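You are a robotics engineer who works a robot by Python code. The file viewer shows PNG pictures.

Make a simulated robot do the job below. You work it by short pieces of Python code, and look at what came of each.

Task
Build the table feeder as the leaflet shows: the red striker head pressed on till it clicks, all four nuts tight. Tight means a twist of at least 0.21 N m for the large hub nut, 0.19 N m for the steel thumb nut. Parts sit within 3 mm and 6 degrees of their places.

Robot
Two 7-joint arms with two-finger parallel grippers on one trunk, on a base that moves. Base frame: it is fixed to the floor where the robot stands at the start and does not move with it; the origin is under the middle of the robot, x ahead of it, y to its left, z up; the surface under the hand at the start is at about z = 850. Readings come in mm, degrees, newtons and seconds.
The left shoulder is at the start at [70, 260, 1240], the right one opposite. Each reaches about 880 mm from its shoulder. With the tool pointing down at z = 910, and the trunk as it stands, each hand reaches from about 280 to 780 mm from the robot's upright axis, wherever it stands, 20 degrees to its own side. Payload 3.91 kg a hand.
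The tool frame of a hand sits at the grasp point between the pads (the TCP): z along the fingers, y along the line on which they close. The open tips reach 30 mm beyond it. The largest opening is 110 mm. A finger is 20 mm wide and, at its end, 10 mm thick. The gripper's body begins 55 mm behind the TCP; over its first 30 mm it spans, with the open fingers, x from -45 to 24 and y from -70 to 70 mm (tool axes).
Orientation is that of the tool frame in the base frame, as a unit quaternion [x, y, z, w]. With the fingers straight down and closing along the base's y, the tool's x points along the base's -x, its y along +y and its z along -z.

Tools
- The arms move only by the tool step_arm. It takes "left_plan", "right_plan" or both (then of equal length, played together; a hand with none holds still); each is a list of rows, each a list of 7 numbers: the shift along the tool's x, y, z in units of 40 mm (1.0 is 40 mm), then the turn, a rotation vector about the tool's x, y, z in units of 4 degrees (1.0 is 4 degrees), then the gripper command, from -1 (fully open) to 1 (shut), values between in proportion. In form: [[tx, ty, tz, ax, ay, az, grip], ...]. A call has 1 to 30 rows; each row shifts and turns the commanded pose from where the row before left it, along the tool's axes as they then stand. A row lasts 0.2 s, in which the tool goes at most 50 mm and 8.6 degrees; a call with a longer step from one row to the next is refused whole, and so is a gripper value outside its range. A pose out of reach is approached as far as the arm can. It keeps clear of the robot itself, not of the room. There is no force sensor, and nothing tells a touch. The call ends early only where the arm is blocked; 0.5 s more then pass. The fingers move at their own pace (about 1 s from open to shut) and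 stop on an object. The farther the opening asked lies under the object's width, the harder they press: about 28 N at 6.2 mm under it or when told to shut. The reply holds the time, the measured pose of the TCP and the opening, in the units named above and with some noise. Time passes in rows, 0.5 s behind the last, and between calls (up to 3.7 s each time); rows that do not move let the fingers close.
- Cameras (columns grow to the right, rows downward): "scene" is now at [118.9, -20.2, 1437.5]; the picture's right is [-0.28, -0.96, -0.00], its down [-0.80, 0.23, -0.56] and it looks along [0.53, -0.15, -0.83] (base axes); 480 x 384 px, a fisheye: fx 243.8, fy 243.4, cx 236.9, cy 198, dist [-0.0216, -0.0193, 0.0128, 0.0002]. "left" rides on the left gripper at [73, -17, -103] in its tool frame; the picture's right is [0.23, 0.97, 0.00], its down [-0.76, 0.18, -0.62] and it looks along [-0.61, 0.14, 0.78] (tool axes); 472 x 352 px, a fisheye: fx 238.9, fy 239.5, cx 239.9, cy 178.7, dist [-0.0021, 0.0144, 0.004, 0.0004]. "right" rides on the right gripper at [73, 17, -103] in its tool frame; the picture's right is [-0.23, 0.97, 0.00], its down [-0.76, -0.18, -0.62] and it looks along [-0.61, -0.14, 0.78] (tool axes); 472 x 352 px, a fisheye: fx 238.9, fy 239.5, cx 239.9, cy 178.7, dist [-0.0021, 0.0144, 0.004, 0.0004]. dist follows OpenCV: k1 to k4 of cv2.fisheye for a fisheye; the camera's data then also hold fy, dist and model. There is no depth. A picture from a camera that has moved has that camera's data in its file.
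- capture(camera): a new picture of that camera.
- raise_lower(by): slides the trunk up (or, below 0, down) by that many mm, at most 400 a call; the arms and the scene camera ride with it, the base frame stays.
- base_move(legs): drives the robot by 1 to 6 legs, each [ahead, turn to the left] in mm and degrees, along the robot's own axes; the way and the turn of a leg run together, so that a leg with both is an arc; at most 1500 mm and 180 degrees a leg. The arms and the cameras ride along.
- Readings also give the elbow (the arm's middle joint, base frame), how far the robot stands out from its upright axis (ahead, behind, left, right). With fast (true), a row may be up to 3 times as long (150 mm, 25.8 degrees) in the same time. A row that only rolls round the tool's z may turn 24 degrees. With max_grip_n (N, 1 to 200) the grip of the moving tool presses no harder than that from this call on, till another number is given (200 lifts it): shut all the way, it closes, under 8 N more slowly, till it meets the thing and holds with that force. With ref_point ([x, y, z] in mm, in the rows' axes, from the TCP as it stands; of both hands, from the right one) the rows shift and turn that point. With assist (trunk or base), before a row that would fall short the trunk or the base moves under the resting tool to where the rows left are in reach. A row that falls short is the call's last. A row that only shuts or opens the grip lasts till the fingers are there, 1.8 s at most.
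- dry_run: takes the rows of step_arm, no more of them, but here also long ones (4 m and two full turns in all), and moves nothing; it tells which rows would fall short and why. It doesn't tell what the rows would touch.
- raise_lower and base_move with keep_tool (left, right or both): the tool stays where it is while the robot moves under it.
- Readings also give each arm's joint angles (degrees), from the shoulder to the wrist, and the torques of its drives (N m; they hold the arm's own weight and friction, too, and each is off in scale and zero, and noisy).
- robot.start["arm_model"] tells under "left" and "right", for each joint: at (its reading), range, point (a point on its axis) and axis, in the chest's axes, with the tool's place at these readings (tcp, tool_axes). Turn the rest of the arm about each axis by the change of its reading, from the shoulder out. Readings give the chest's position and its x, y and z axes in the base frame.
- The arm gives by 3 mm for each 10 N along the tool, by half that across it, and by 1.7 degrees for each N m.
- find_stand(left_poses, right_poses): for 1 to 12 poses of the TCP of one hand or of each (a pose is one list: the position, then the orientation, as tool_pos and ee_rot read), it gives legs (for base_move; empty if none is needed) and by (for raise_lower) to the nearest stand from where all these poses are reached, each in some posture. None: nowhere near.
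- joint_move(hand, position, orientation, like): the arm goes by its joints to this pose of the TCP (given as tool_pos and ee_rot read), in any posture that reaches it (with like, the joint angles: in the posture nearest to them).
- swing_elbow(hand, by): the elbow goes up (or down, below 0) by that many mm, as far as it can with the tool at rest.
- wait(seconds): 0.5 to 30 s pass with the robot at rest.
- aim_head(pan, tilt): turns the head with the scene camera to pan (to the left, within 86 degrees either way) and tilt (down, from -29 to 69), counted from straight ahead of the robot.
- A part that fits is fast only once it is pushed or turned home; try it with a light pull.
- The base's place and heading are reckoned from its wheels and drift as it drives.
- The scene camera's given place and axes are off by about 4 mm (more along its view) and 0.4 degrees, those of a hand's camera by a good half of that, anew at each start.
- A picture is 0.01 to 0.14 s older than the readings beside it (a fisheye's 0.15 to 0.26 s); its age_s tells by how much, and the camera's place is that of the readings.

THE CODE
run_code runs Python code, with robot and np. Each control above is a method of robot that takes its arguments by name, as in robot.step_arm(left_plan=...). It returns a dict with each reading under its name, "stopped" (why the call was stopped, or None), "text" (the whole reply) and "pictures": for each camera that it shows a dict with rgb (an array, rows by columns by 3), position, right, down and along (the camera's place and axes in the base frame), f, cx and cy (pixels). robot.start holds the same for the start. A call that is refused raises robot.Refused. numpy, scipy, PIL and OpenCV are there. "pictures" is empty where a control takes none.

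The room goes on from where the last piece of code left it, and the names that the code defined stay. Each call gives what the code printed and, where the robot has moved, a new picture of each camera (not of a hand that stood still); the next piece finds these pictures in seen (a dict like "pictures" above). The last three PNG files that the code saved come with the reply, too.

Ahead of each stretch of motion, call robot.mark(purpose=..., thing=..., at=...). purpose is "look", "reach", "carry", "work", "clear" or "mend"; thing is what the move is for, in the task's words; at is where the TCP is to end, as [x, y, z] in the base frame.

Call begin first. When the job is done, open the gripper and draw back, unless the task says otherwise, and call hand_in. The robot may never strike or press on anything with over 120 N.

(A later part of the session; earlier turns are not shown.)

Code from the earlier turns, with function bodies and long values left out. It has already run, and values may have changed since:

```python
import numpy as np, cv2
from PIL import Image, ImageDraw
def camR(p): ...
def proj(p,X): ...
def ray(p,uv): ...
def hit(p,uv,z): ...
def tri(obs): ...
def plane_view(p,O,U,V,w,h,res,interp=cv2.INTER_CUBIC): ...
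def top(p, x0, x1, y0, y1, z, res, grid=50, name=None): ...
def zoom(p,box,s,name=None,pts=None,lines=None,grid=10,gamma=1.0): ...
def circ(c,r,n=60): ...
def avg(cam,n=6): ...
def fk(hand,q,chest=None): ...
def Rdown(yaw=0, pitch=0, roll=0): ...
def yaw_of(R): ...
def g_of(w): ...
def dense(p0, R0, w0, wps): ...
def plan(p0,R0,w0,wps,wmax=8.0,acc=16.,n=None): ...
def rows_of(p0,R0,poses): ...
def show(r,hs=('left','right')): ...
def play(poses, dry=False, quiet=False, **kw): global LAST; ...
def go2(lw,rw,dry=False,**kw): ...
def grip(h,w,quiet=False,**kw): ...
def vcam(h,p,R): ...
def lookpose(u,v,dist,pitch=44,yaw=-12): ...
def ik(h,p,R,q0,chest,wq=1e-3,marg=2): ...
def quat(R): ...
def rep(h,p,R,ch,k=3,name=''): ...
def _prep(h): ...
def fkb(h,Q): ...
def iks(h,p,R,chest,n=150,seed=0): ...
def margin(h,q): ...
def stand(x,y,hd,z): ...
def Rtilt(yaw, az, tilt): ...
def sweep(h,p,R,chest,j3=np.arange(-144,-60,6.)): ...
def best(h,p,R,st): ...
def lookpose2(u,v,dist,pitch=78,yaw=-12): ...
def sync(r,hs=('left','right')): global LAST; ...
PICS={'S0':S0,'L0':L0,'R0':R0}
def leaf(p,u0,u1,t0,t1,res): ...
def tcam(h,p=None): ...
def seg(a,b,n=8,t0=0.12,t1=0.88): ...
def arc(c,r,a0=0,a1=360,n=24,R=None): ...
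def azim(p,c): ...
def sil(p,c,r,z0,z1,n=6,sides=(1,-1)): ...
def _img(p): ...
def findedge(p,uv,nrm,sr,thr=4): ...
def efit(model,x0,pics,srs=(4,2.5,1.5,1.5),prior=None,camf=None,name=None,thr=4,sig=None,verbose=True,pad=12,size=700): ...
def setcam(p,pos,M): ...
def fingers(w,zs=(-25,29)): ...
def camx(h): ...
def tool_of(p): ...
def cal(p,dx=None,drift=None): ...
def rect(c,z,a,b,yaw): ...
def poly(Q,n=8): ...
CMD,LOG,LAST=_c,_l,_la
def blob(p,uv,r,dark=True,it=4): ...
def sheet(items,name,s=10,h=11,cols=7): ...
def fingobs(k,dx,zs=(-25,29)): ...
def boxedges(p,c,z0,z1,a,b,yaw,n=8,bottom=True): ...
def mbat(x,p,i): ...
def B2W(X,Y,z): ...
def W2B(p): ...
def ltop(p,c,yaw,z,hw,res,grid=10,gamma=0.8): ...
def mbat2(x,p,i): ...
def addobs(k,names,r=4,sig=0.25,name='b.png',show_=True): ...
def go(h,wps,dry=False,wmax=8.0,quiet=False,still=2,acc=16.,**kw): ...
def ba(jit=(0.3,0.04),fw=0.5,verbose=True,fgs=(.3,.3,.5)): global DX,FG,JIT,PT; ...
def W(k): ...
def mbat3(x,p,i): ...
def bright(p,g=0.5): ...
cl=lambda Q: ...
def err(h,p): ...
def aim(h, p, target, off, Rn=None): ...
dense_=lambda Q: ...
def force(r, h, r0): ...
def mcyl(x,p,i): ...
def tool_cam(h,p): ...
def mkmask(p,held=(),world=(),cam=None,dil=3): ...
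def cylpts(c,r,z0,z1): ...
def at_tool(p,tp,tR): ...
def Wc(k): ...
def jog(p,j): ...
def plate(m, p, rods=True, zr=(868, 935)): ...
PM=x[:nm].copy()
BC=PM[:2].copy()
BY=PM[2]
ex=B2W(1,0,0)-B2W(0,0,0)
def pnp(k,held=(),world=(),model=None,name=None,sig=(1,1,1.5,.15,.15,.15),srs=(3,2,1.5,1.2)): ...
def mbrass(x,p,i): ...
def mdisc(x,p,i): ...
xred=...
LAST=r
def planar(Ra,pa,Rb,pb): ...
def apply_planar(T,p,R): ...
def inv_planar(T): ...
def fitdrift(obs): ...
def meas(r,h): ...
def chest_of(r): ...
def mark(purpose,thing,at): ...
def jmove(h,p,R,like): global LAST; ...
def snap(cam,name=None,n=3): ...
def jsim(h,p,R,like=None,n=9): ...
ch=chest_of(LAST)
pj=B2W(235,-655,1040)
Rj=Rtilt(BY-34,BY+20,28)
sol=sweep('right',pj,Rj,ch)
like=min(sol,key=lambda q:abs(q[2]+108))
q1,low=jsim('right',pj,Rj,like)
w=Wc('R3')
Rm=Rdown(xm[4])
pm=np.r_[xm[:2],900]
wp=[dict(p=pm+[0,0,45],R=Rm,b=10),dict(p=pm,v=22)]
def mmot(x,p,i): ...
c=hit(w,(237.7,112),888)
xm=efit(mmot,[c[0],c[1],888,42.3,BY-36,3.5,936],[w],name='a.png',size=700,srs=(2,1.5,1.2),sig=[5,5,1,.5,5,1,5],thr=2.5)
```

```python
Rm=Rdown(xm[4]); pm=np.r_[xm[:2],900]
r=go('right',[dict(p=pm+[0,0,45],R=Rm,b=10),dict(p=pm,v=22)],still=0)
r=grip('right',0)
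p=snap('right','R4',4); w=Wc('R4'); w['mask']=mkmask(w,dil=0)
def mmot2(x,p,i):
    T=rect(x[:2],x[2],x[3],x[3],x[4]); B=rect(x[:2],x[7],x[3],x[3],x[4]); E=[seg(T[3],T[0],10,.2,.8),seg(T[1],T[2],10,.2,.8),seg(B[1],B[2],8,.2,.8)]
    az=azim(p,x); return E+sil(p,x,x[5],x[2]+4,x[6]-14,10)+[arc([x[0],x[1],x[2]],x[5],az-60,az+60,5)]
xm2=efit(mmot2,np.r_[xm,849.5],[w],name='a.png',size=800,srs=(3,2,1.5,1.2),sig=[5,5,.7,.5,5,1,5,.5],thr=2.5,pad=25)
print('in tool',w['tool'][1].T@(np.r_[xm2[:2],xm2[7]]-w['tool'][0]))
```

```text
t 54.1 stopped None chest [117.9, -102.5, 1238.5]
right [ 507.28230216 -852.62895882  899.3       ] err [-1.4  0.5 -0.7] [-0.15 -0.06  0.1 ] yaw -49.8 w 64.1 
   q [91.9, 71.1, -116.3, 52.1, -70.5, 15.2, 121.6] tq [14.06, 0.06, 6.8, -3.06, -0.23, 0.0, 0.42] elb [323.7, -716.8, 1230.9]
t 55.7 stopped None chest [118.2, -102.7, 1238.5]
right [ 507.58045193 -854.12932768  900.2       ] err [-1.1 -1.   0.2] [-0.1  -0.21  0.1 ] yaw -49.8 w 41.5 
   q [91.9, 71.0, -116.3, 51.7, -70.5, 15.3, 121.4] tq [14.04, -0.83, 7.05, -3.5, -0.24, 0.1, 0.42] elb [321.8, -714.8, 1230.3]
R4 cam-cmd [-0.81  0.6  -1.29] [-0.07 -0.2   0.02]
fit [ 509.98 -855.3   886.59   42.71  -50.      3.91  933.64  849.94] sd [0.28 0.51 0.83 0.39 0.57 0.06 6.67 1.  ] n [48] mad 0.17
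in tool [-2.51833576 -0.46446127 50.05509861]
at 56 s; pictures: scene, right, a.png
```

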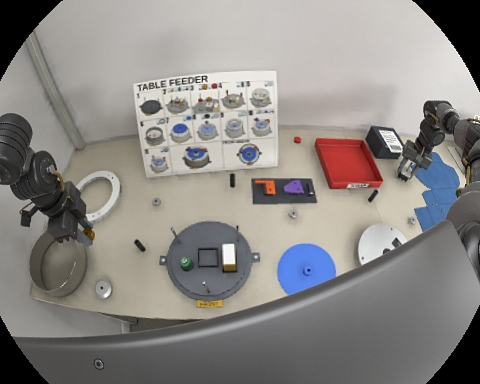

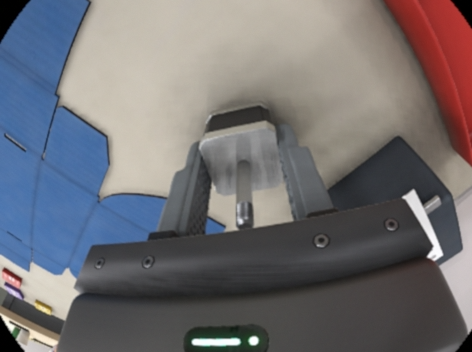

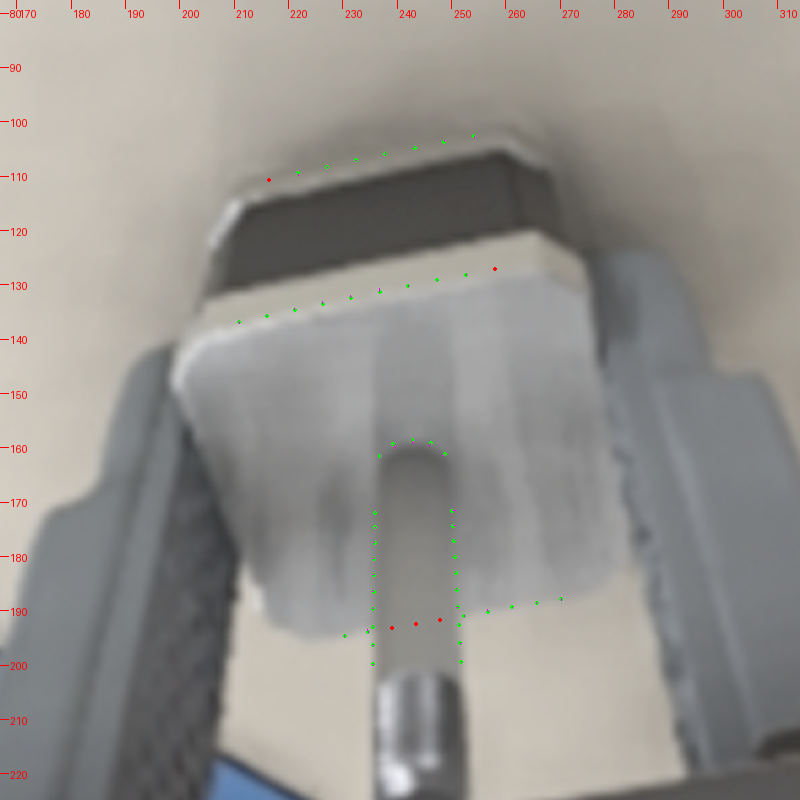

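```python
OFFM=np.array([-2.0,-0.4,50.0]); Rq=Rdown(BY+90)
tgt=B2W(0,0,886)-Rq@OFFM
wp=[dict(p=pm+[0,0,68],b=35),dict(p=B2W(150,-480,990),R=Rdown(BY+10),b=100),dict(p=B2W(10,-170,1022),R=Rdown(BY+70),b=80),dict(p=np.r_[tgt[:2],1020],R=Rq,b=35),dict(p=tgt,v=30)]
r=go('right',wp,dry=True)
if 'every row' in r['text']:
    mark('carry','motor',B2W(0,0,863.5)-Rq@OFFM); r=go('right',wp)
    p=snap('right','R5',4)
    motbox=[(x-2,y,z) for x in(-21.5,21.5) for y in(-21.5,21.5) for z in(12,50)]
    batw=rect(B2W(-12,-52,0),863,50,29,BY)+rect(B2W(-12,-52,0),915,50,29,BY)
    w=pnp('R5',held=[motbox],world=[batw],name='a.png',sig=(2,2,2,.2,.2,.2),srs=(4,3,2,1.5,1.2)); tp,tR=w['tool']; q=tp+tR@OFFM; print(W2B(q),q[2],yaw_of(tR)-BY)
    zoom(bright(w,.7),(170,50,320,200),6,'b.png',lines=[dense_(cl(rect(B2W(0,0,0),868,44,44,BY)))])
```

```text
23 rows: right hand would fall short: row 13, 14, 15 (row 13: joint 3, 4 at its end (1 is at the shoulder); short by 40.0 mm and 7.0 degrees; another posture of the arm reaches the last pose; with assist the robot looks for a place from which the rows are in reach)
at 56 s; pictures: scene
```

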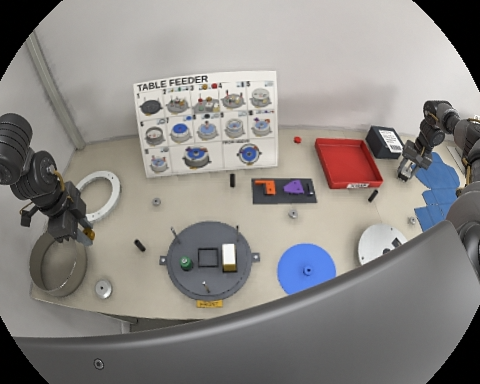

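```python
wp=[dict(p=pm+[0,0,68],b=35),dict(p=B2W(215,-470,985),R=Rdown(BY+5),b=120),dict(p=B2W(150,-170,1020),R=Rdown(BY+55),b=120),dict(p=np.r_[tgt[:2],1022],R=Rq,b=35),dict(p=tgt,v=30)]
r=go('right',wp,dry=True)
if 'every row' in r['text']:
    mark('carry','motor',B2W(0,0,863.5)-Rq@OFFM); r=go('right',wp)
    p=snap('right','R5',4)
    motbox=[(x-2,y,z) for x in(-21.5,21.5) for y in(-21.5,21.5) for z in(12,50)]
    batw=rect(B2W(-12,-52,0),863,50,29,BY)+rect(B2W(-12,-52,0),915,50,29,BY)
    w=pnp('R5',held=[motbox],world=[batw],name='a.png',sig=(2,2,2,.2,.2,.2),srs=(4,3,2,1.5,1.2)); tp,tR=w['tool']; q=tp+tR@OFFM; print(W2B(q),q[2],yaw_of(tR)-BY)
    zoom(bright(w,.7),(170,50,320,200),6,'b.png',lines=[dense_(cl(rect(B2W(0,0,0),868,44,44,BY)))])
```

```text
23 rows: every row is in reach
t 61.4 stopped None chest [118.3, -100.7, 1241.7]
right [ 450.68477867 -120.85859844  936.6       ] err [-1.7  0.3  0.6] [-0.16  0.02  0.18] yaw 75.5 w 41.5 
   q [100.5, -5.6, -110.5, 123.0, -66.3, -2.5, 139.1] tq [18.77, 1.67, 8.63, -1.15, -0.26, -0.01, 0.42] elb [551.8, -307.3, 1294.9]
R5 cam-cmd [-0.54  0.93  0.26] [-0.2   0.19  0.03]
fit [ 0.11 -0.79  1.68  0.02 -0.03  0.02] sd [0.15 0.12 0.13 0.08 0.07 0.07] n [73] mad 0.10
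[ 0.32482137 -0.71385684] 887.6761692799907 90.02425969200986
at 61 s; pictures: scene, right, a.png, b.png
```

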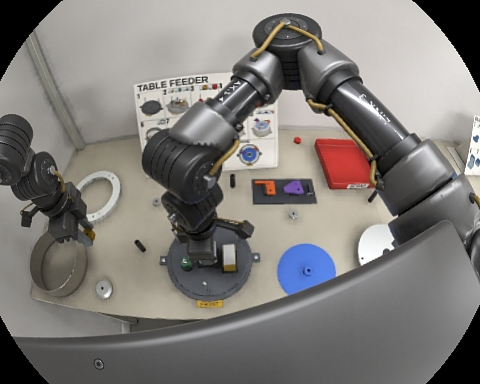

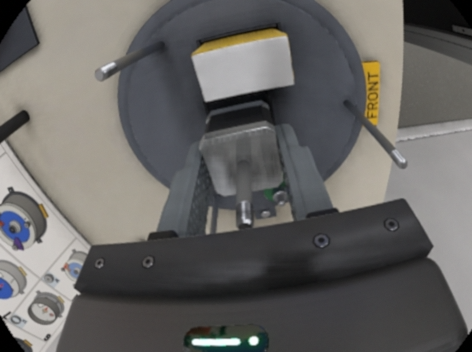

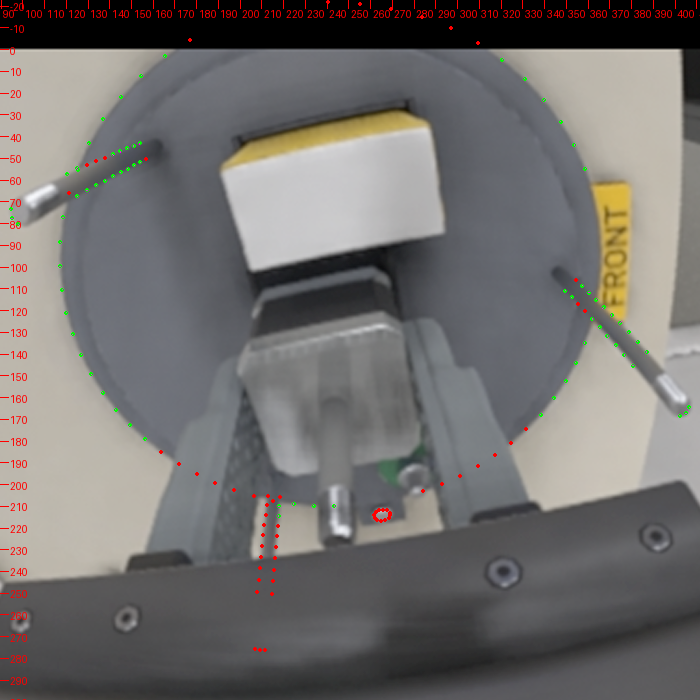

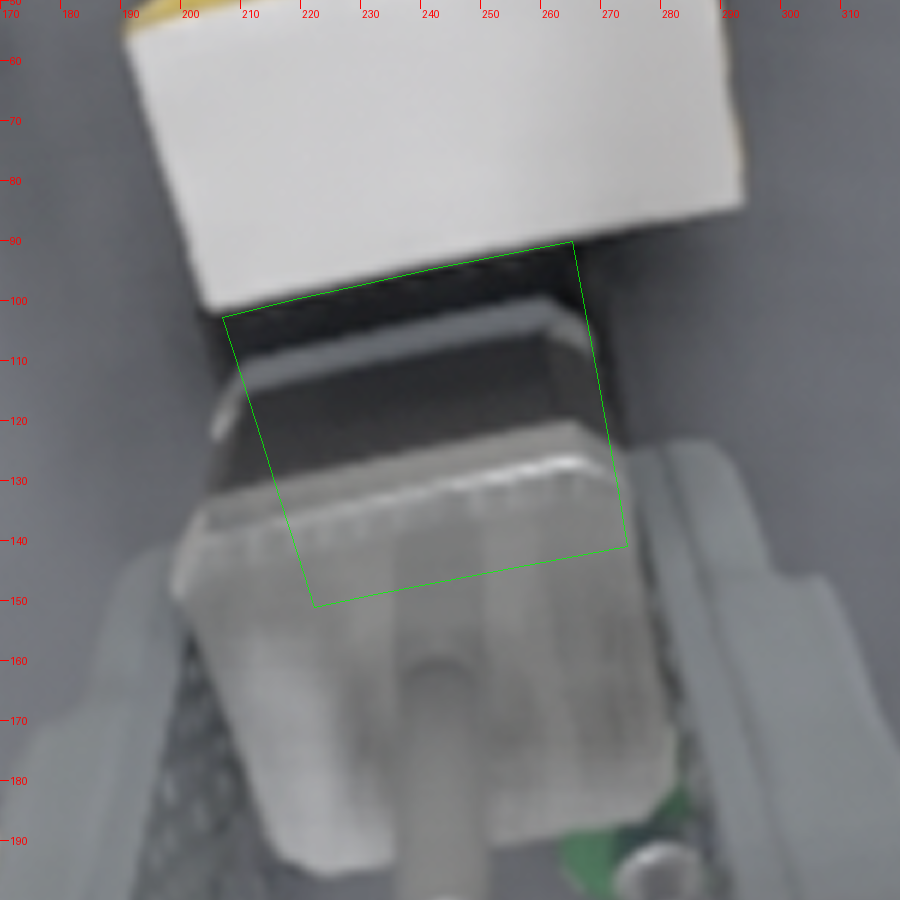

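```python
def flat(h,p):
    # the picture in a frame of the tool with z up: X=tool x, Y=-tool y, Z=-tool z
    return at_tool(p,np.zeros(3),np.diag([1.,-1,-1]))
FL=np.diag([1.,-1,-1])
f5=flat('right',PICS['R5']); f4=flat('right',PICS['R4'])
def mm3(x,p,i):
    T=rect(x[:2],x[2],x[3],x[3],x[4]); B=rect(x[:2],x[2]-x[6],x[3],x[3],x[4]); az=azim(p,x)
    E=[seg(T[1],T[2],10,.2,.8),seg(B[3],B[0],10,.2,.8)]+sil(p,x,x[5],x[2]+4,x[2]+30,10)+[arc([x[0],x[1],x[2]],x[5],az-60,az+60,5)]
    if i==1: E+=[seg(T[3],T[0],10,.2,.8)]
    return E
xx=efit(mm3,[-2.2,0.4,-13,42.3,0,3.9,38],[f5,f4],name='a.png',size=700,srs=(2,1.5,1.2),sig=[3,3,2,.3,2,.5,.7],thr=2.5,pad=15)
w5=w
Image.fromarray(ltop(bright(w5,0.45),BC,BY,869,40,0.1,5,1)).save('b.png')
```

```text
fit [ -1.53   0.3  -11.92  42.27  -0.09   3.87  39.49] sd [0.72 0.15 1.04 0.38 0.38 0.06 0.57] n [31, 43] mad 0.14
at 61 s; pictures: a.png, b.png
```

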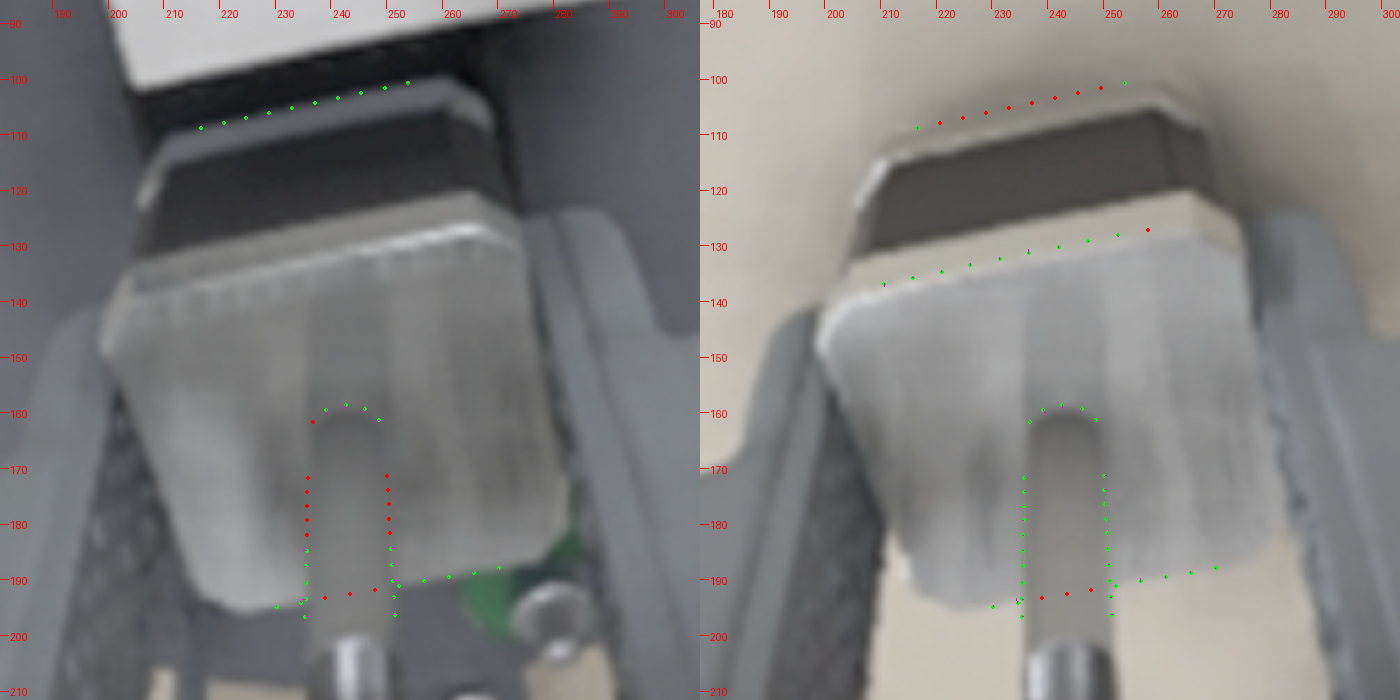

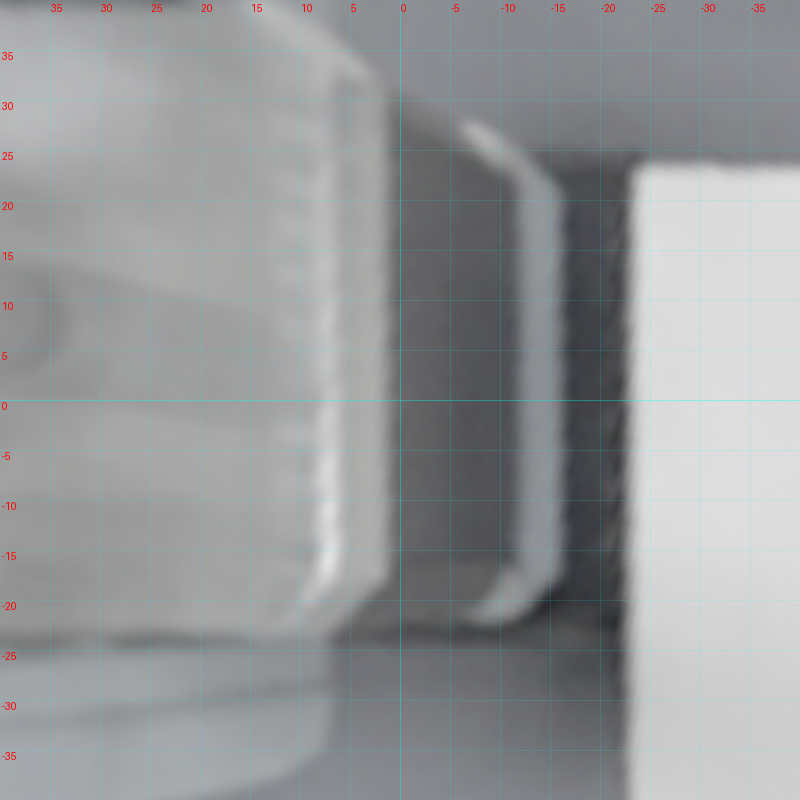

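```python
OFFM=np.array([-1.55,-0.3,51.4])
def err_to(w,target,off):
    tp,tR=w['tool']; return np.array(target,float)-(tp+tR@off)
d=err_to(w5,B2W(0,0,863.0),OFFM); print(d); r0=LAST; c=CMD['right'][0]+d
r=go('right',[dict(p=c+[0,0,11],v=12,b=3),dict(p=c,v=4.5)]); print(force(r,'right',r0))
p=snap('right','R6',4)
w=pnp('R6',held=[motbox],world=[batw],sig=(2,2,2,.2,.2,.2)); tp,tR=w['tool']; q=tp+tR@OFFM; print(W2B(q),q[2],yaw_of(tR)-BY)
zoom(bright(w,.6),(170,70,320,220),6,'b.png')
```

```text
[  0.0754698    1.18252561 -23.27592067]
t 62.9 stopped None chest [119.5, -101.3, 1242.2]
right [ 452.2886008  -117.76057413  913.        ] err [-0.1  2.2  0.3] [ 0.07 -0.09  0.02] yaw 75.4 w 41.5 
   q [97.8, -6.2, -113.3, 121.0, -65.2, -5.4, 137.5] tq [18.38, 2.38, 7.8, -0.69, -0.7, 0.16, 0.4] elb [553.9, -306.8, 1279.4]
[0.2 2.3 0.7]
R6 cam-cmd [1.57 0.93 0.48] [ 0.05 -0.08 -0.06]
fit [ 0.51 -0.96  1.    0.14 -0.07 -0.07] sd [0.11 0.08 0.12 0.08 0.06 0.06] n [69] mad 0.09
[0.44637997 0.04530884] 862.3297676795246 89.93442926228367
at 63 s; pictures: scene, right, b.png
```

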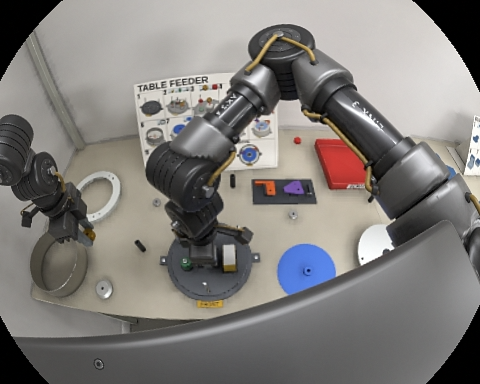

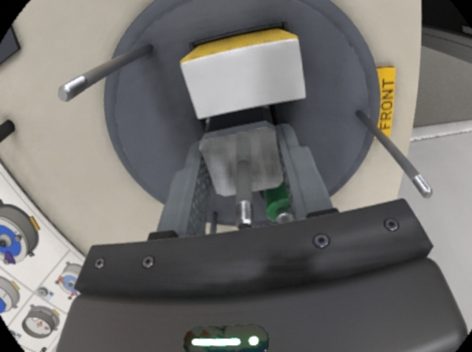

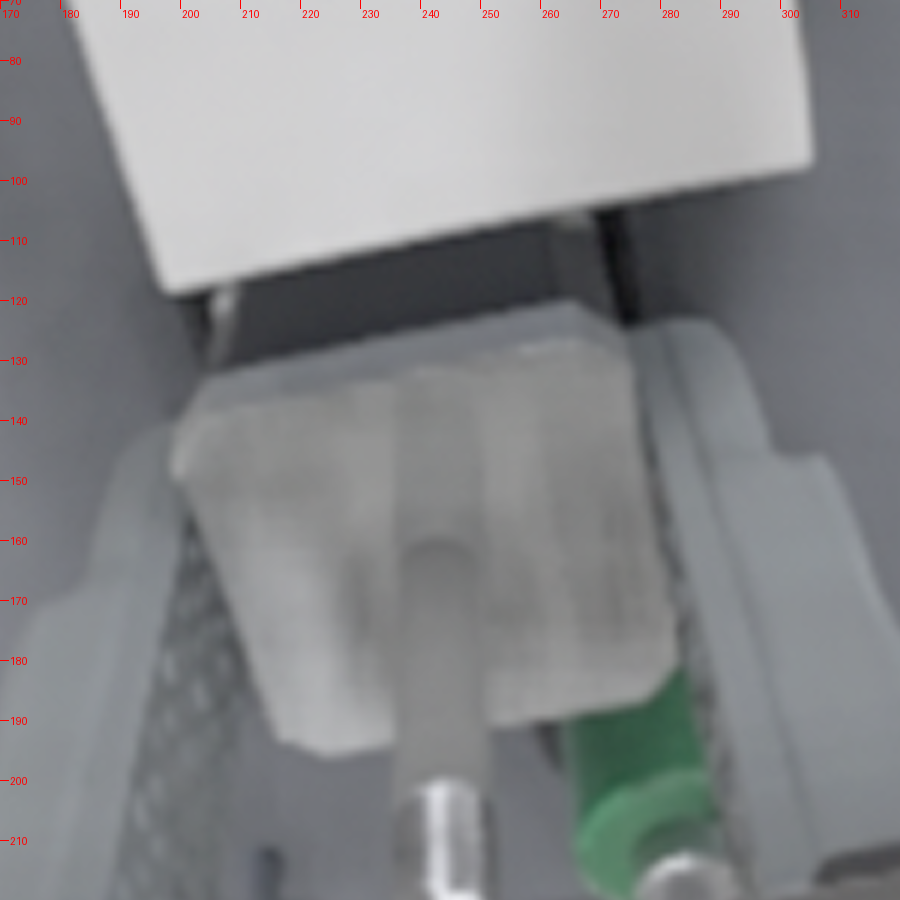

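```python
Rr=Rtilt(BY,BY,12); redp=np.r_[xred[:2],850]
def tipto(pt,R): return np.array(pt,float)-R@[0,0,30]
hov=tipto(redp+[0,0,55],Rr)-12*ex
wr=[dict(p=CMD['right'][0]+[0,0,100],b=45),dict(p=B2W(200,-270,1010),R=Rr,w=46,b=90),dict(p=B2W(350,-312,985),b=50),dict(p=hov)]
Rp=Rdown(BY+270); OFFB=np.array([0.83,0,33.7])
wl=[dict(p=B2W(-5,120,1022),R=Rp,b=50),dict(p=B2W(0,0,978)-Rp@OFFB)]
def both(pl,pr,dl=0,dr=0,still=2,dry=False):
    a=[tuple(CMD['left'])]*dl+pl; b=[tuple(CMD['right'])]*dr+pr; n=max(len(a),len(b))+(0 if dry else still)
    return play({'left':a+[a[-1]]*(n-len(a)),'right':b+[b[-1]]*(n-len(b))},dry=dry)
mark('clear','motor',CMD['right'][0]+[0,0,100]); grip('right',58,quiet=True)
wr[0]['w']=58
pr=plan(*CMD['right'],wr); pl=plan(*CMD['left'],wl); print(len(pr),len(pl))
r=both(pl,pr,dl=len(pr)-len(pl)+1,dry=True)
if 'every row' in r['text']:
    mark('reach','red striker head',tipto(redp+[0,0,3.5],Rr)); r=both(pl,pr,dl=len(pr)-len(pl)+1)
    snap('right','R7',4); snap('left','L16',4)
```

```text
21 9
22 rows: right hand would fall short: row 12, 13, 14 (row 12: joint 7 at its end (1 is at the shoulder); short by 25.0 mm and 7.0 degrees; another posture of the arm reaches the last pose; with assist the robot looks for a place from which the rows are in reach)
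at 64 s; pictures: scene, right
```

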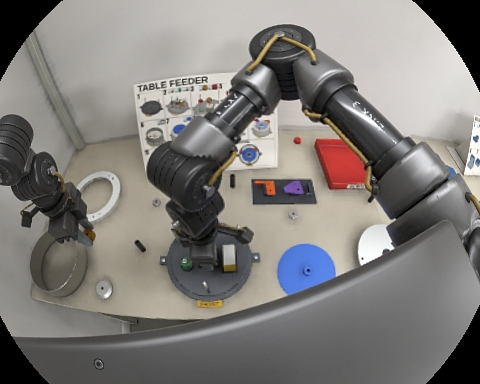

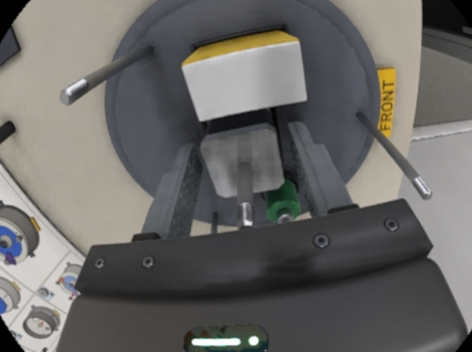

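```python
snap('right','R6b',3)
wr=[dict(p=CMD['right'][0]+[0,0,100],b=45),dict(p=B2W(200,-285,1010),R=Rtilt(BY+32,BY,6),w=46,b=90),dict(p=B2W(340,-316,985),R=Rtilt(BY+6,BY,12),b=50),dict(p=hov,R=Rr)]
pr=plan(*CMD['right'],wr); pl=plan(*CMD['left'],wl); print(len(pr),len(pl))
r=both(pl,pr,dl=len(pr)-len(pl)+1,dry=True)
if 'every row' in r['text']:
    mark('reach','red striker head',tipto(redp+[0,0,3.5],Rr)); r=both(pl,pr,dl=len(pr)-len(pl)+1)
    snap('right','R7',4); snap('left','L16',4)
```

```text
R6b cam-cmd [0.72 1.03 0.29] [0.19 0.02 0.01]
17 9
18 rows: every row is in reach
t 68.8 stopped None chest [117.9, -102.6, 1241.1]
left [ 452.78687374 -119.16118974 1011.8       ] err [-0.3  1.   0.1] [-0.25 -0.05  0.02] yaw -104.6 w 31.3 
   q [110.4, -5.3, -102.9, 124.1, -66.3, 8.6, 115.8] tq [15.17, 2.98, 6.73, -1.2, 0.03, 0.06, -0.1] elb [547.1, 80.4, 1365.1]
right [ 756.99404715 -518.93668379  933.1       ] err [ 0.1  0.5 -1.2] [-0.   -0.03  0.24] yaw -14.4 w 45.6 
   q [98.2, 37.0, -119.9, 71.7, -60.1, 4.8, 139.8] tq [23.47, -1.21, 7.96, -3.69, 0.03, -0.06, 0.43] elb [493.3, -577.9, 1270.9]
R7 cam-cmd [ 1.73  0.59 -1.12] [-0.    0.13  0.21]
L16 cam-cmd [-1.4   2.15 -0.53] [-0.21 -0.02 -0.06]
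at 69 s; pictures: scene, right, left
```

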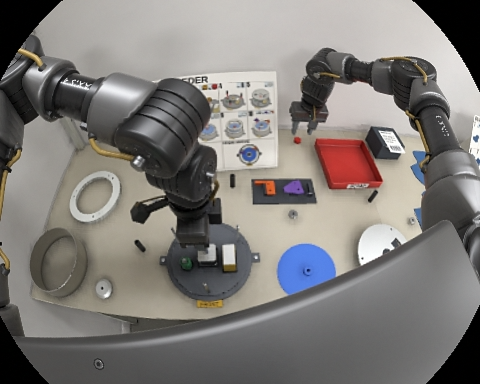

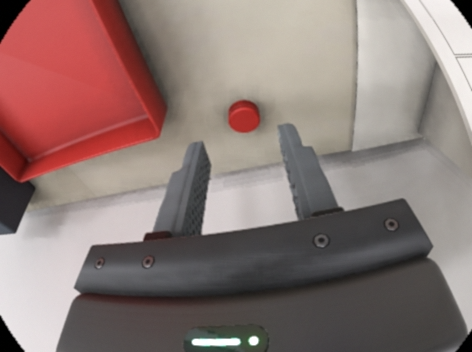

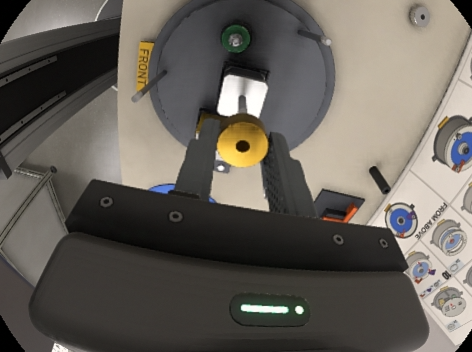

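```python
brs=cylpts((0.8,0),16,18.5,34); motw=rect(BC,863,43,43,BY)+rect(BC,902,43,43,BY)
w16=pnp('L16',held=[brs],world=[batw,motw],name='a.png',sig=(2,2,2,.2,.2,.2),srs=(4,3,2,1.5,1.2)); tp,tR=w16['tool']; print(W2B(tp+tR@OFFB),(tp+tR@OFFB)[2])
zoom(w16,(205,15,285,135),8,'b.png',lines=[dense_(cl(rect(BC,901.5,42.3,42.3,BY))),circ(np.r_[BC,901.5],3.9),circ(np.r_[BC,947],3.9),circ(B2W(-18,52,896),12.2)],pts=[B2W(-18,52,912)])
w=Wc('R7')
def mred(x,p,i): return [arc([x[0],x[1],x[4]],x[2],azim(p,x)+85,azim(p,x)+275,16),arc([x[0],x[1],x[3]],x[2],azim(p,x)-70,azim(p,x)+70,9),arc([x[0],x[1],x[4]],x[2],azim(p,x)-60,azim(p,x)+60,9)]
xr2=efit(mred,[774.5,-524,12,849,860],[w],name='c.png',size=600,srs=(4,3,2,1.5,1.2),sig=[9,9,3,.5,3],thr=2.5)
```

```text
fit [-0.06  1.02 -0.92 -0.23 -0.04  0.03] sd [0.3  0.19 0.2  0.09 0.1  0.07] n [90] mad 0.11
[-0.25790989  0.84892286] 977.0782924887259
fit [ 776.83 -523.66   12.71  849.01  859.89] sd [0.47 0.21 0.11 0.66 0.71] n [32] mad 0.07
at 69 s; pictures: a.png, b.png, c.png
```

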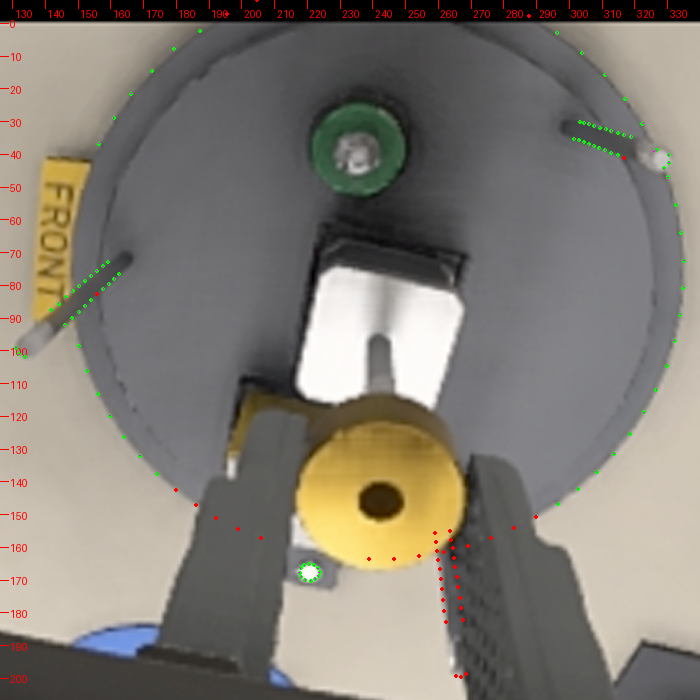

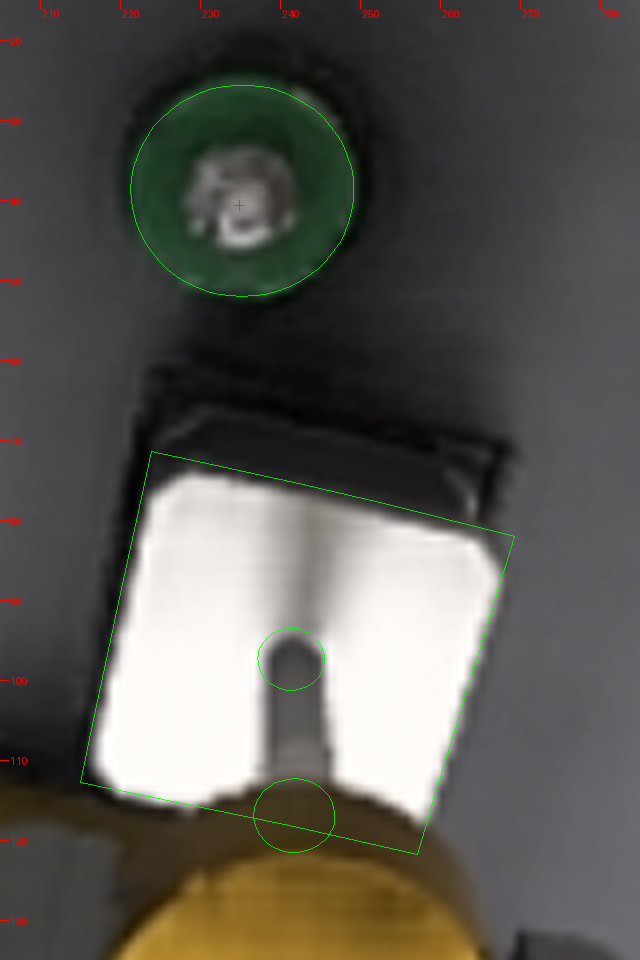

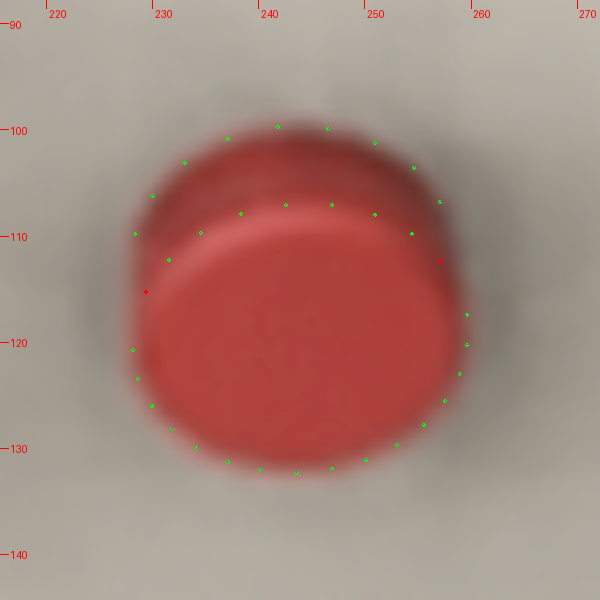

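```python
w6=pnp('R6b',held=[motbox],world=[batw],sig=(2,2,2,.2,.2,.2))
w6['mask']=mkmask(w6,dil=1); w16['mask']=mkmask(w16,held=[brs],dil=1)
def mm4(x,p,i):
    T=rect(x[:2],x[2],x[3],x[3],x[4]); az=azim(p,x)
    return [seg(T[j],T[(j+1)%4],10,.2,.8) for j in range(4)]+sil(p,x,x[5],x[2]+4,x[2]+30,10)+[arc([x[0],x[1],x[2]],x[5],az-60,az+60,5)]
xx=efit(mm4,[BC[0],BC[1],901.5,42.2,BY,3.8],[w16,w6],name='a.png',size=700,srs=(2,1.5,1.2),sig=[3,3,2,.5,2,.5],thr=2.5,pad=15); print(W2B(xx),xx[4]-BY)
MOT=xx.copy()
xs3=efit(lambda x,p,i:[arc([x[0],x[1],x[3]],x[2],0,360,30)],np.r_[B2W(-18,52,0)[:2],12.2,895.5],[w16],srs=(2,1.5,1.2),sig=[3,3,.5,.5],thr=2.5); print(W2B(xs3))
```

```text
fit [ 0.7   0.11  1.32 -0.98  0.11  1.11] sd [0.41 0.25 0.18 0.16 0.19 0.24] n [52] mad 0.23
fit [ 453.14 -120.12  901.6    41.97  -13.53    3.13] sd [0.06 0.09 0.18 0.11 0.37 0.07] n [54, 42] mad 0.17
[ 0.09680691 -0.80857203] 1.1011431378436711
fit [449.11 -64.    12.56 895.52] sd [0.14 0.15 0.1  0.67] n [29] mad 0.22
[-17.96748358  52.47258988]
at 69 s; pictures: a.png
```

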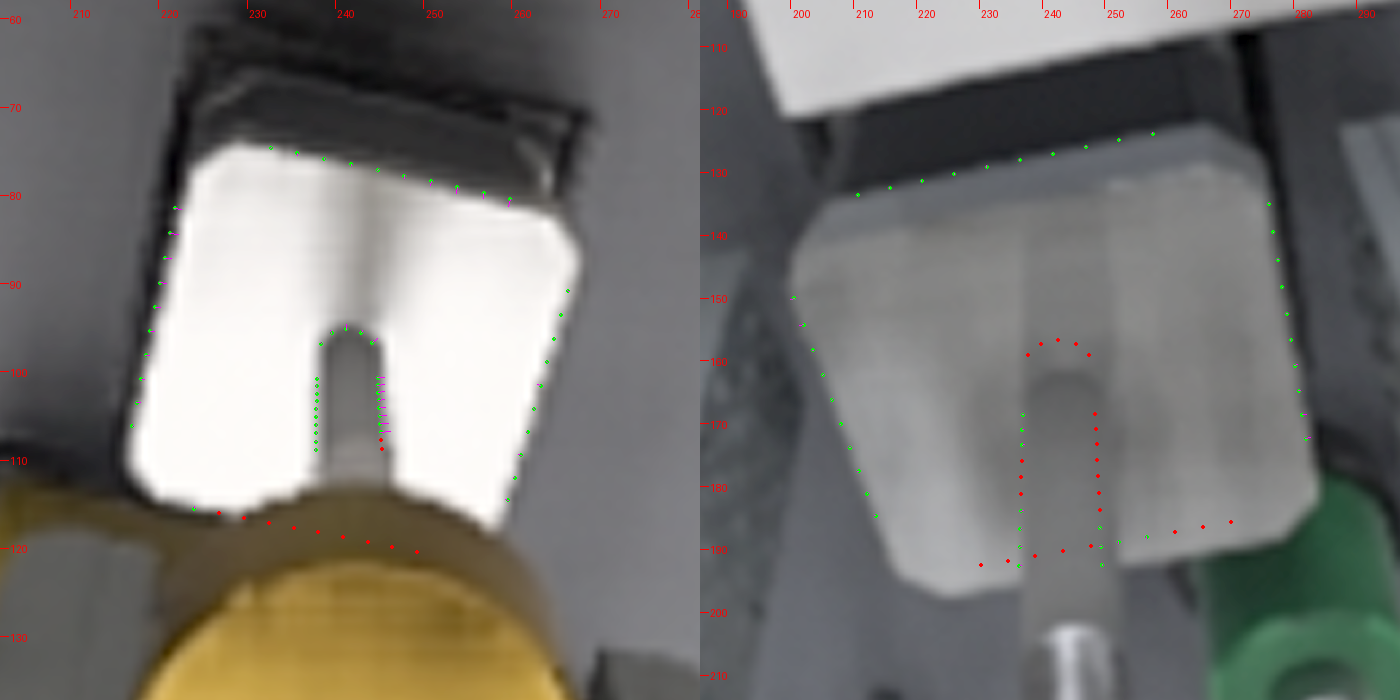

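```python
def pnp(k,held=(),world=(),model=None,name=None,sig=(1,1,1.5,.15,.15,.15),srs=(3,2,1.5,1.2),j0=None,thr=4):
    w=Wc(k)
    if j0 is not None: w=jog(w,np.r_[j0,np.zeros(6)][:6])
    w['mask']=mkmask(w,held=held,world=world,cam=w); model=model or (lambda p:plate(PM,p))
    j=efit(lambda x,p,i:model(p),np.zeros(6),[w],camf=lambda x,p,i:jog(p,x),sig=sig,srs=srs,name=name,pad=5,thr=thr)
    return jog(w,j)
w6=pnp('R6b',held=[motbox],world=[batw],sig=(2,2,2,.1,.1,.1),j0=[-0.5,-1.5,0],name='b.png',srs=(4,3,2,1.5,1.2)); print(w6['tool'][0]-PICS['R6b']['cmd'][0])
w6['mask']=mkmask(w6,dil=1)
def mm4(x,p,i):
    T=rect(x[:2],x[2],x[3]-x[6]*(1-i),x[3]-x[6]*(1-i),x[4]); az=azim(p,x)
    return [seg(T[j],T[(j+1)%4],10,.2,.8) for j in range(4) if not(i==1 and j==2)]+sil(p,x,x[5]+x[6]/2*(1-i),x[2]+4,x[2]+30,10)+[arc([x[0],x[1],x[2]],x[5]+x[6]/2*(1-i),az-60,az+60,5)]
xx=efit(mm4,np.r_[B2W(0.4,-0.2,901.5),42.2,BY,3.8,0],[w16,w6],name='a.png',size=700,srs=(1.5,1.2,1),sig=[3,3,2,.5,2,.5,.5],thr=2,pad=15); print(W2B(xx),xx[4]-BY)
```

```text
fit [ 0.97 -0.76  0.73  0.17 -0.03 -0.07] sd [0.1  0.07 0.13 0.09 0.06 0.06] n [67] mad 0.10
[ 0.47095746 -2.26067435  0.7267579 ]
fit [ 453.4  -119.84  902.84   41.12  -15.27    3.8    -0.27] sd [0.05 0.08 0.15 0.15 0.36 0.06 0.17] n [56, 41] mad 0.15
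[ 0.28124342 -0.48097621] -0.6415916667061694
at 69 s; pictures: b.png, a.png
```

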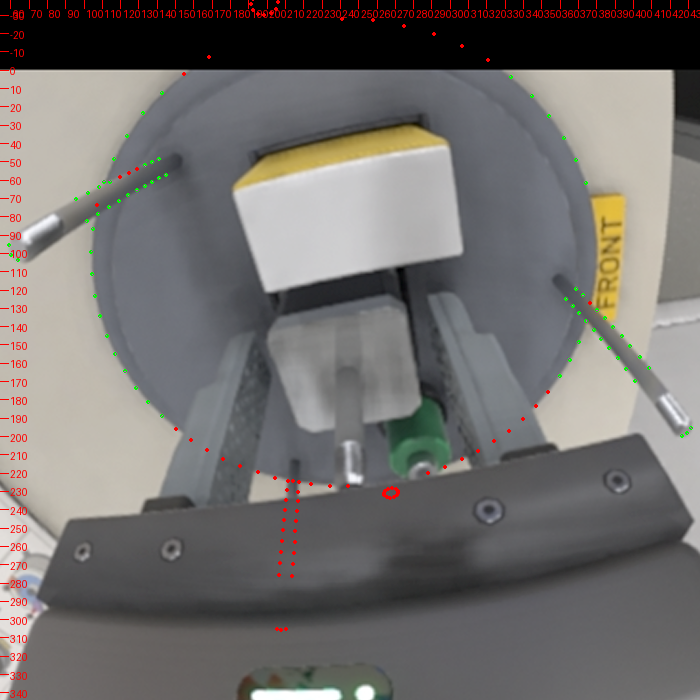

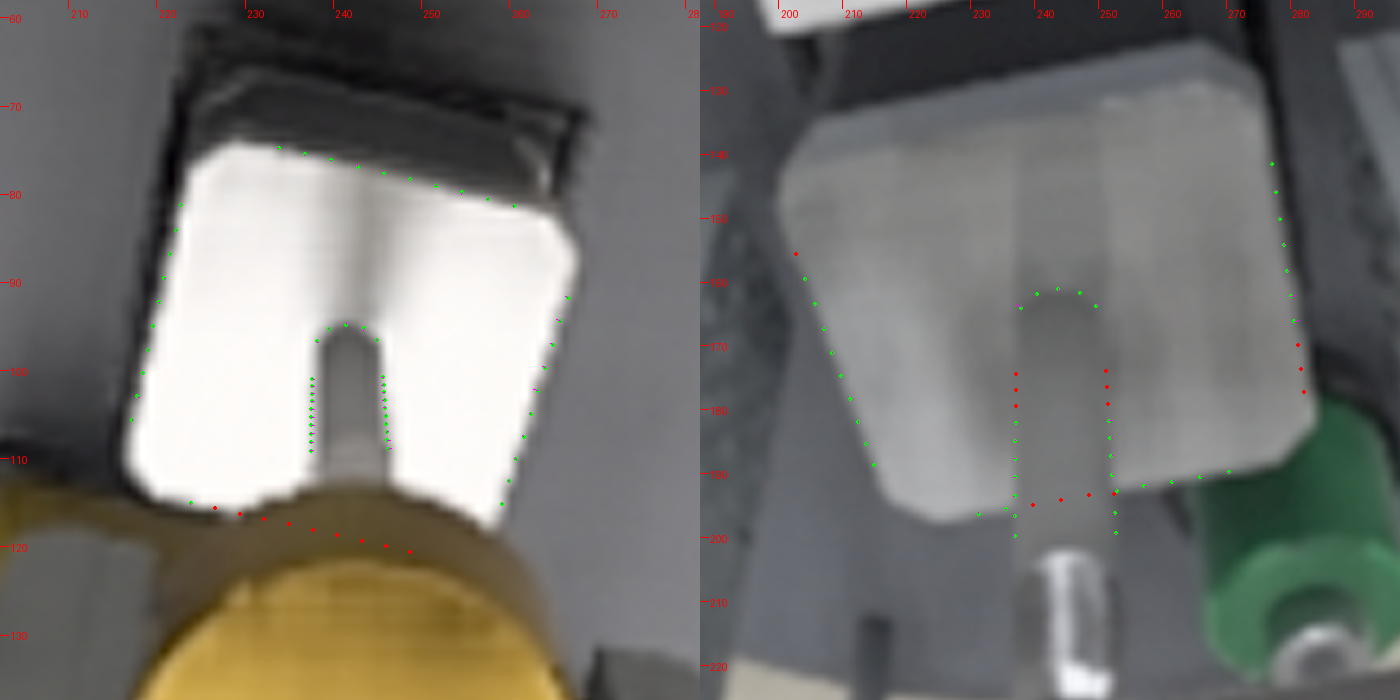

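```python
SH=B2W(0.3,-0.45,0)[:2]
d=err_to(w16,np.r_[SH,952],OFFB); print(d)
pl=plan(*CMD['left'],[dict(p=CMD['left'][0]+d,v=14)])
rp=tipto(np.r_[xr2[:2],853.3]+0.8*ex,Rr)
pr=plan(*CMD['right'],[dict(p=rp-18*Rr[:,2],b=8,v=25),dict(p=rp,v=10)])
mark('carry','brass collar',np.r_[SH,903]-Rp@OFFB)
r=both(pl,pr)
snap('left','L17',4); snap('right','R8',4)
w17=pnp('L17',held=[brs],world=[batw,motw],sig=(1,1,1,.1,.1,.1),j0=w16['tool'][0]-PICS['L16']['cmd'][0]); print('collar to go',err_to(w17,np.r_[SH,952],OFFB).round(2))
w=Wc('R8'); w['mask']=mkmask(w,dil=0)
xr3=efit(mred,xr2,[w],name='c.png',size=600,srs=(4,3,2,1.5,1.2),sig=[9,9,.2,2,2],thr=2.5,pad=25)
zoom(w17,(205,60,285,175),7,'b.png',lines=[circ(np.r_[SH,902.8],3.8),circ(np.r_[SH,925],3.8)])
```

```text
[  0.21180448  -1.39771346 -25.07829249]
t 70.3 stopped None chest [117.9, -102.5, 1241.1]
left [ 453.58477646 -120.86217512  986.5       ] err [ 0.3  0.6 -0.1] [-0.25 -0.05  0.02] yaw -104.6 w 31.3 
   q [107.3, -6.4, -105.4, 122.8, -66.2, 5.2, 114.9] tq [15.61, 2.4, 7.11, -0.51, 0.02, 0.1, -0.09] elb [552.4, 74.2, 1342.6]
right [ 772.58996528 -522.25592134  882.5       ] err [ 1.   0.  -0.1] [-0.   -0.03  0.24] yaw -14.4 w 45.6 
   q [91.5, 33.8, -120.0, 62.8, -55.5, 5.5, 136.2] tq [25.0, 0.79, 7.36, -3.25, 0.08, -0.14, 0.43] elb [506.9, -561.4, 1233.1]
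L17 cam-cmd [-0.79  0.47 -0.27] [-0.19 -0.03 -0.06]
R8 cam-cmd [ 0.8   0.4  -0.61] [ 0.19 -0.02  0.25]
fit [ 0.79 -0.78  0.3  -0.2  -0.08  0.02] sd [0.31 0.15 0.18 0.09 0.11 0.08] n [83] mad 0.09
collar to go [-0.82  0.77 -0.3 ]
fit [ 777.09 -524.07   12.71  848.97  859.94] sd [1.24 0.54 0.17 1.55 1.39] n [32] mad 0.07
at 70 s; pictures: scene, right, left, c.png, b.png
```

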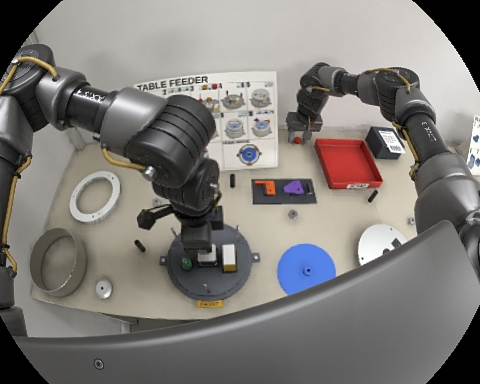

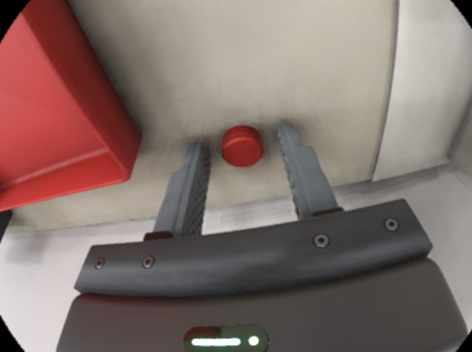

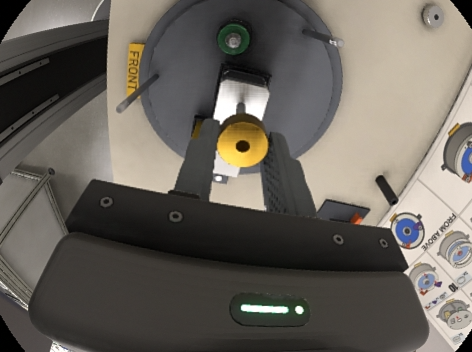

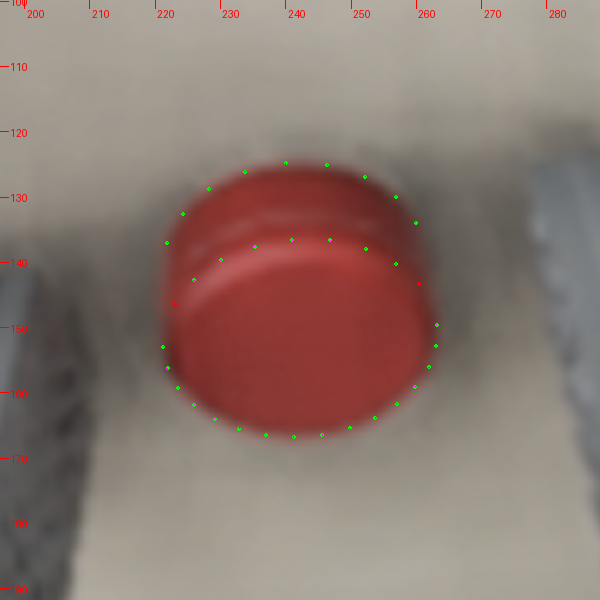

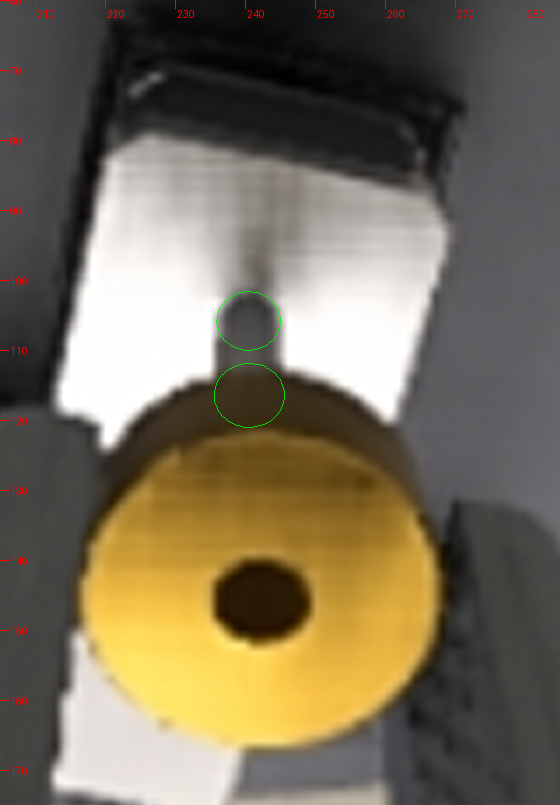

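```python
mark('reach','red striker head',CMD['right'][0]); grip('right',0)
snap('right','R9',4)
mark('carry','brass collar',np.r_[SH,903]-Rp@OFFB)
r0=LAST; d=err_to(w17,np.r_[SH,952],OFFB); c=CMD['left'][0]+d
r=go('left',[dict(p=c+[0,0,-1],v=3,b=0.3),dict(p=c+[0,0,-8],v=2.5)]); print(force(r,'left',r0))
snap('left','L18',4)
def jof(w,k): return w['tool'][0]-PICS[k]['cmd'][0]
w18=pnp('L18',held=[brs],world=[batw,motw],sig=(1,1,1.5,.1,.1,.1),j0=jof(w17,'L17')); print('collar to go',err_to(w18,np.r_[SH,944],OFFB).round(2))
zoom(w18,(205,60,285,175),7,'b.png',lines=[circ(np.r_[SH,902.8],3.8),circ(np.r_[SH,925],3.8)])
```

```text
t 71.4 stopped None chest [117.9, -102.5, 1241.1]
right [ 772.49045869 -521.85579831  882.3       ] err [ 0.9  0.4 -0.3] [ 0.19  0.05 -0.33] yaw -15.0 w 25.1 
   q [91.4, 33.7, -119.8, 62.9, -55.7, 5.3, 136.7] tq [23.96, -0.19, 6.97, -3.55, -0.07, -0.03, 0.36] elb [506.9, -561.4, 1233.1]
R9 cam-cmd [-0.01  0.3  -0.5 ] [ 0.1  -0.05 -0.27]
t 72.7 stopped None chest [117.9, -102.5, 1241.1]
left [ 452.18712087 -118.96044989  978.8       ] err [-0.2  1.8  0.5] [-0.25 -0.05  0.02] yaw -104.6 w 31.3 
   q [106.3, -6.6, -106.1, 122.8, -66.1, 4.0, 114.9] tq [15.95, 2.54, 6.84, -0.19, -0.03, 0.02, -0.09] elb [552.1, 74.2, 1338.8]
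[ 0.5 -1.8 -2.9]
L18 cam-cmd [-0.71  1.88  1.6 ] [-0.1  -0.07 -0.07]
fit [-0.4   0.2   1.14 -0.26 -0.07 -0.01] sd [0.28 0.16 0.19 0.1  0.1  0.08] n [80] mad 0.12
collar to go [ 0.41 -0.17 -1.14]
at 73 s; pictures: scene, right, left, b.png
```

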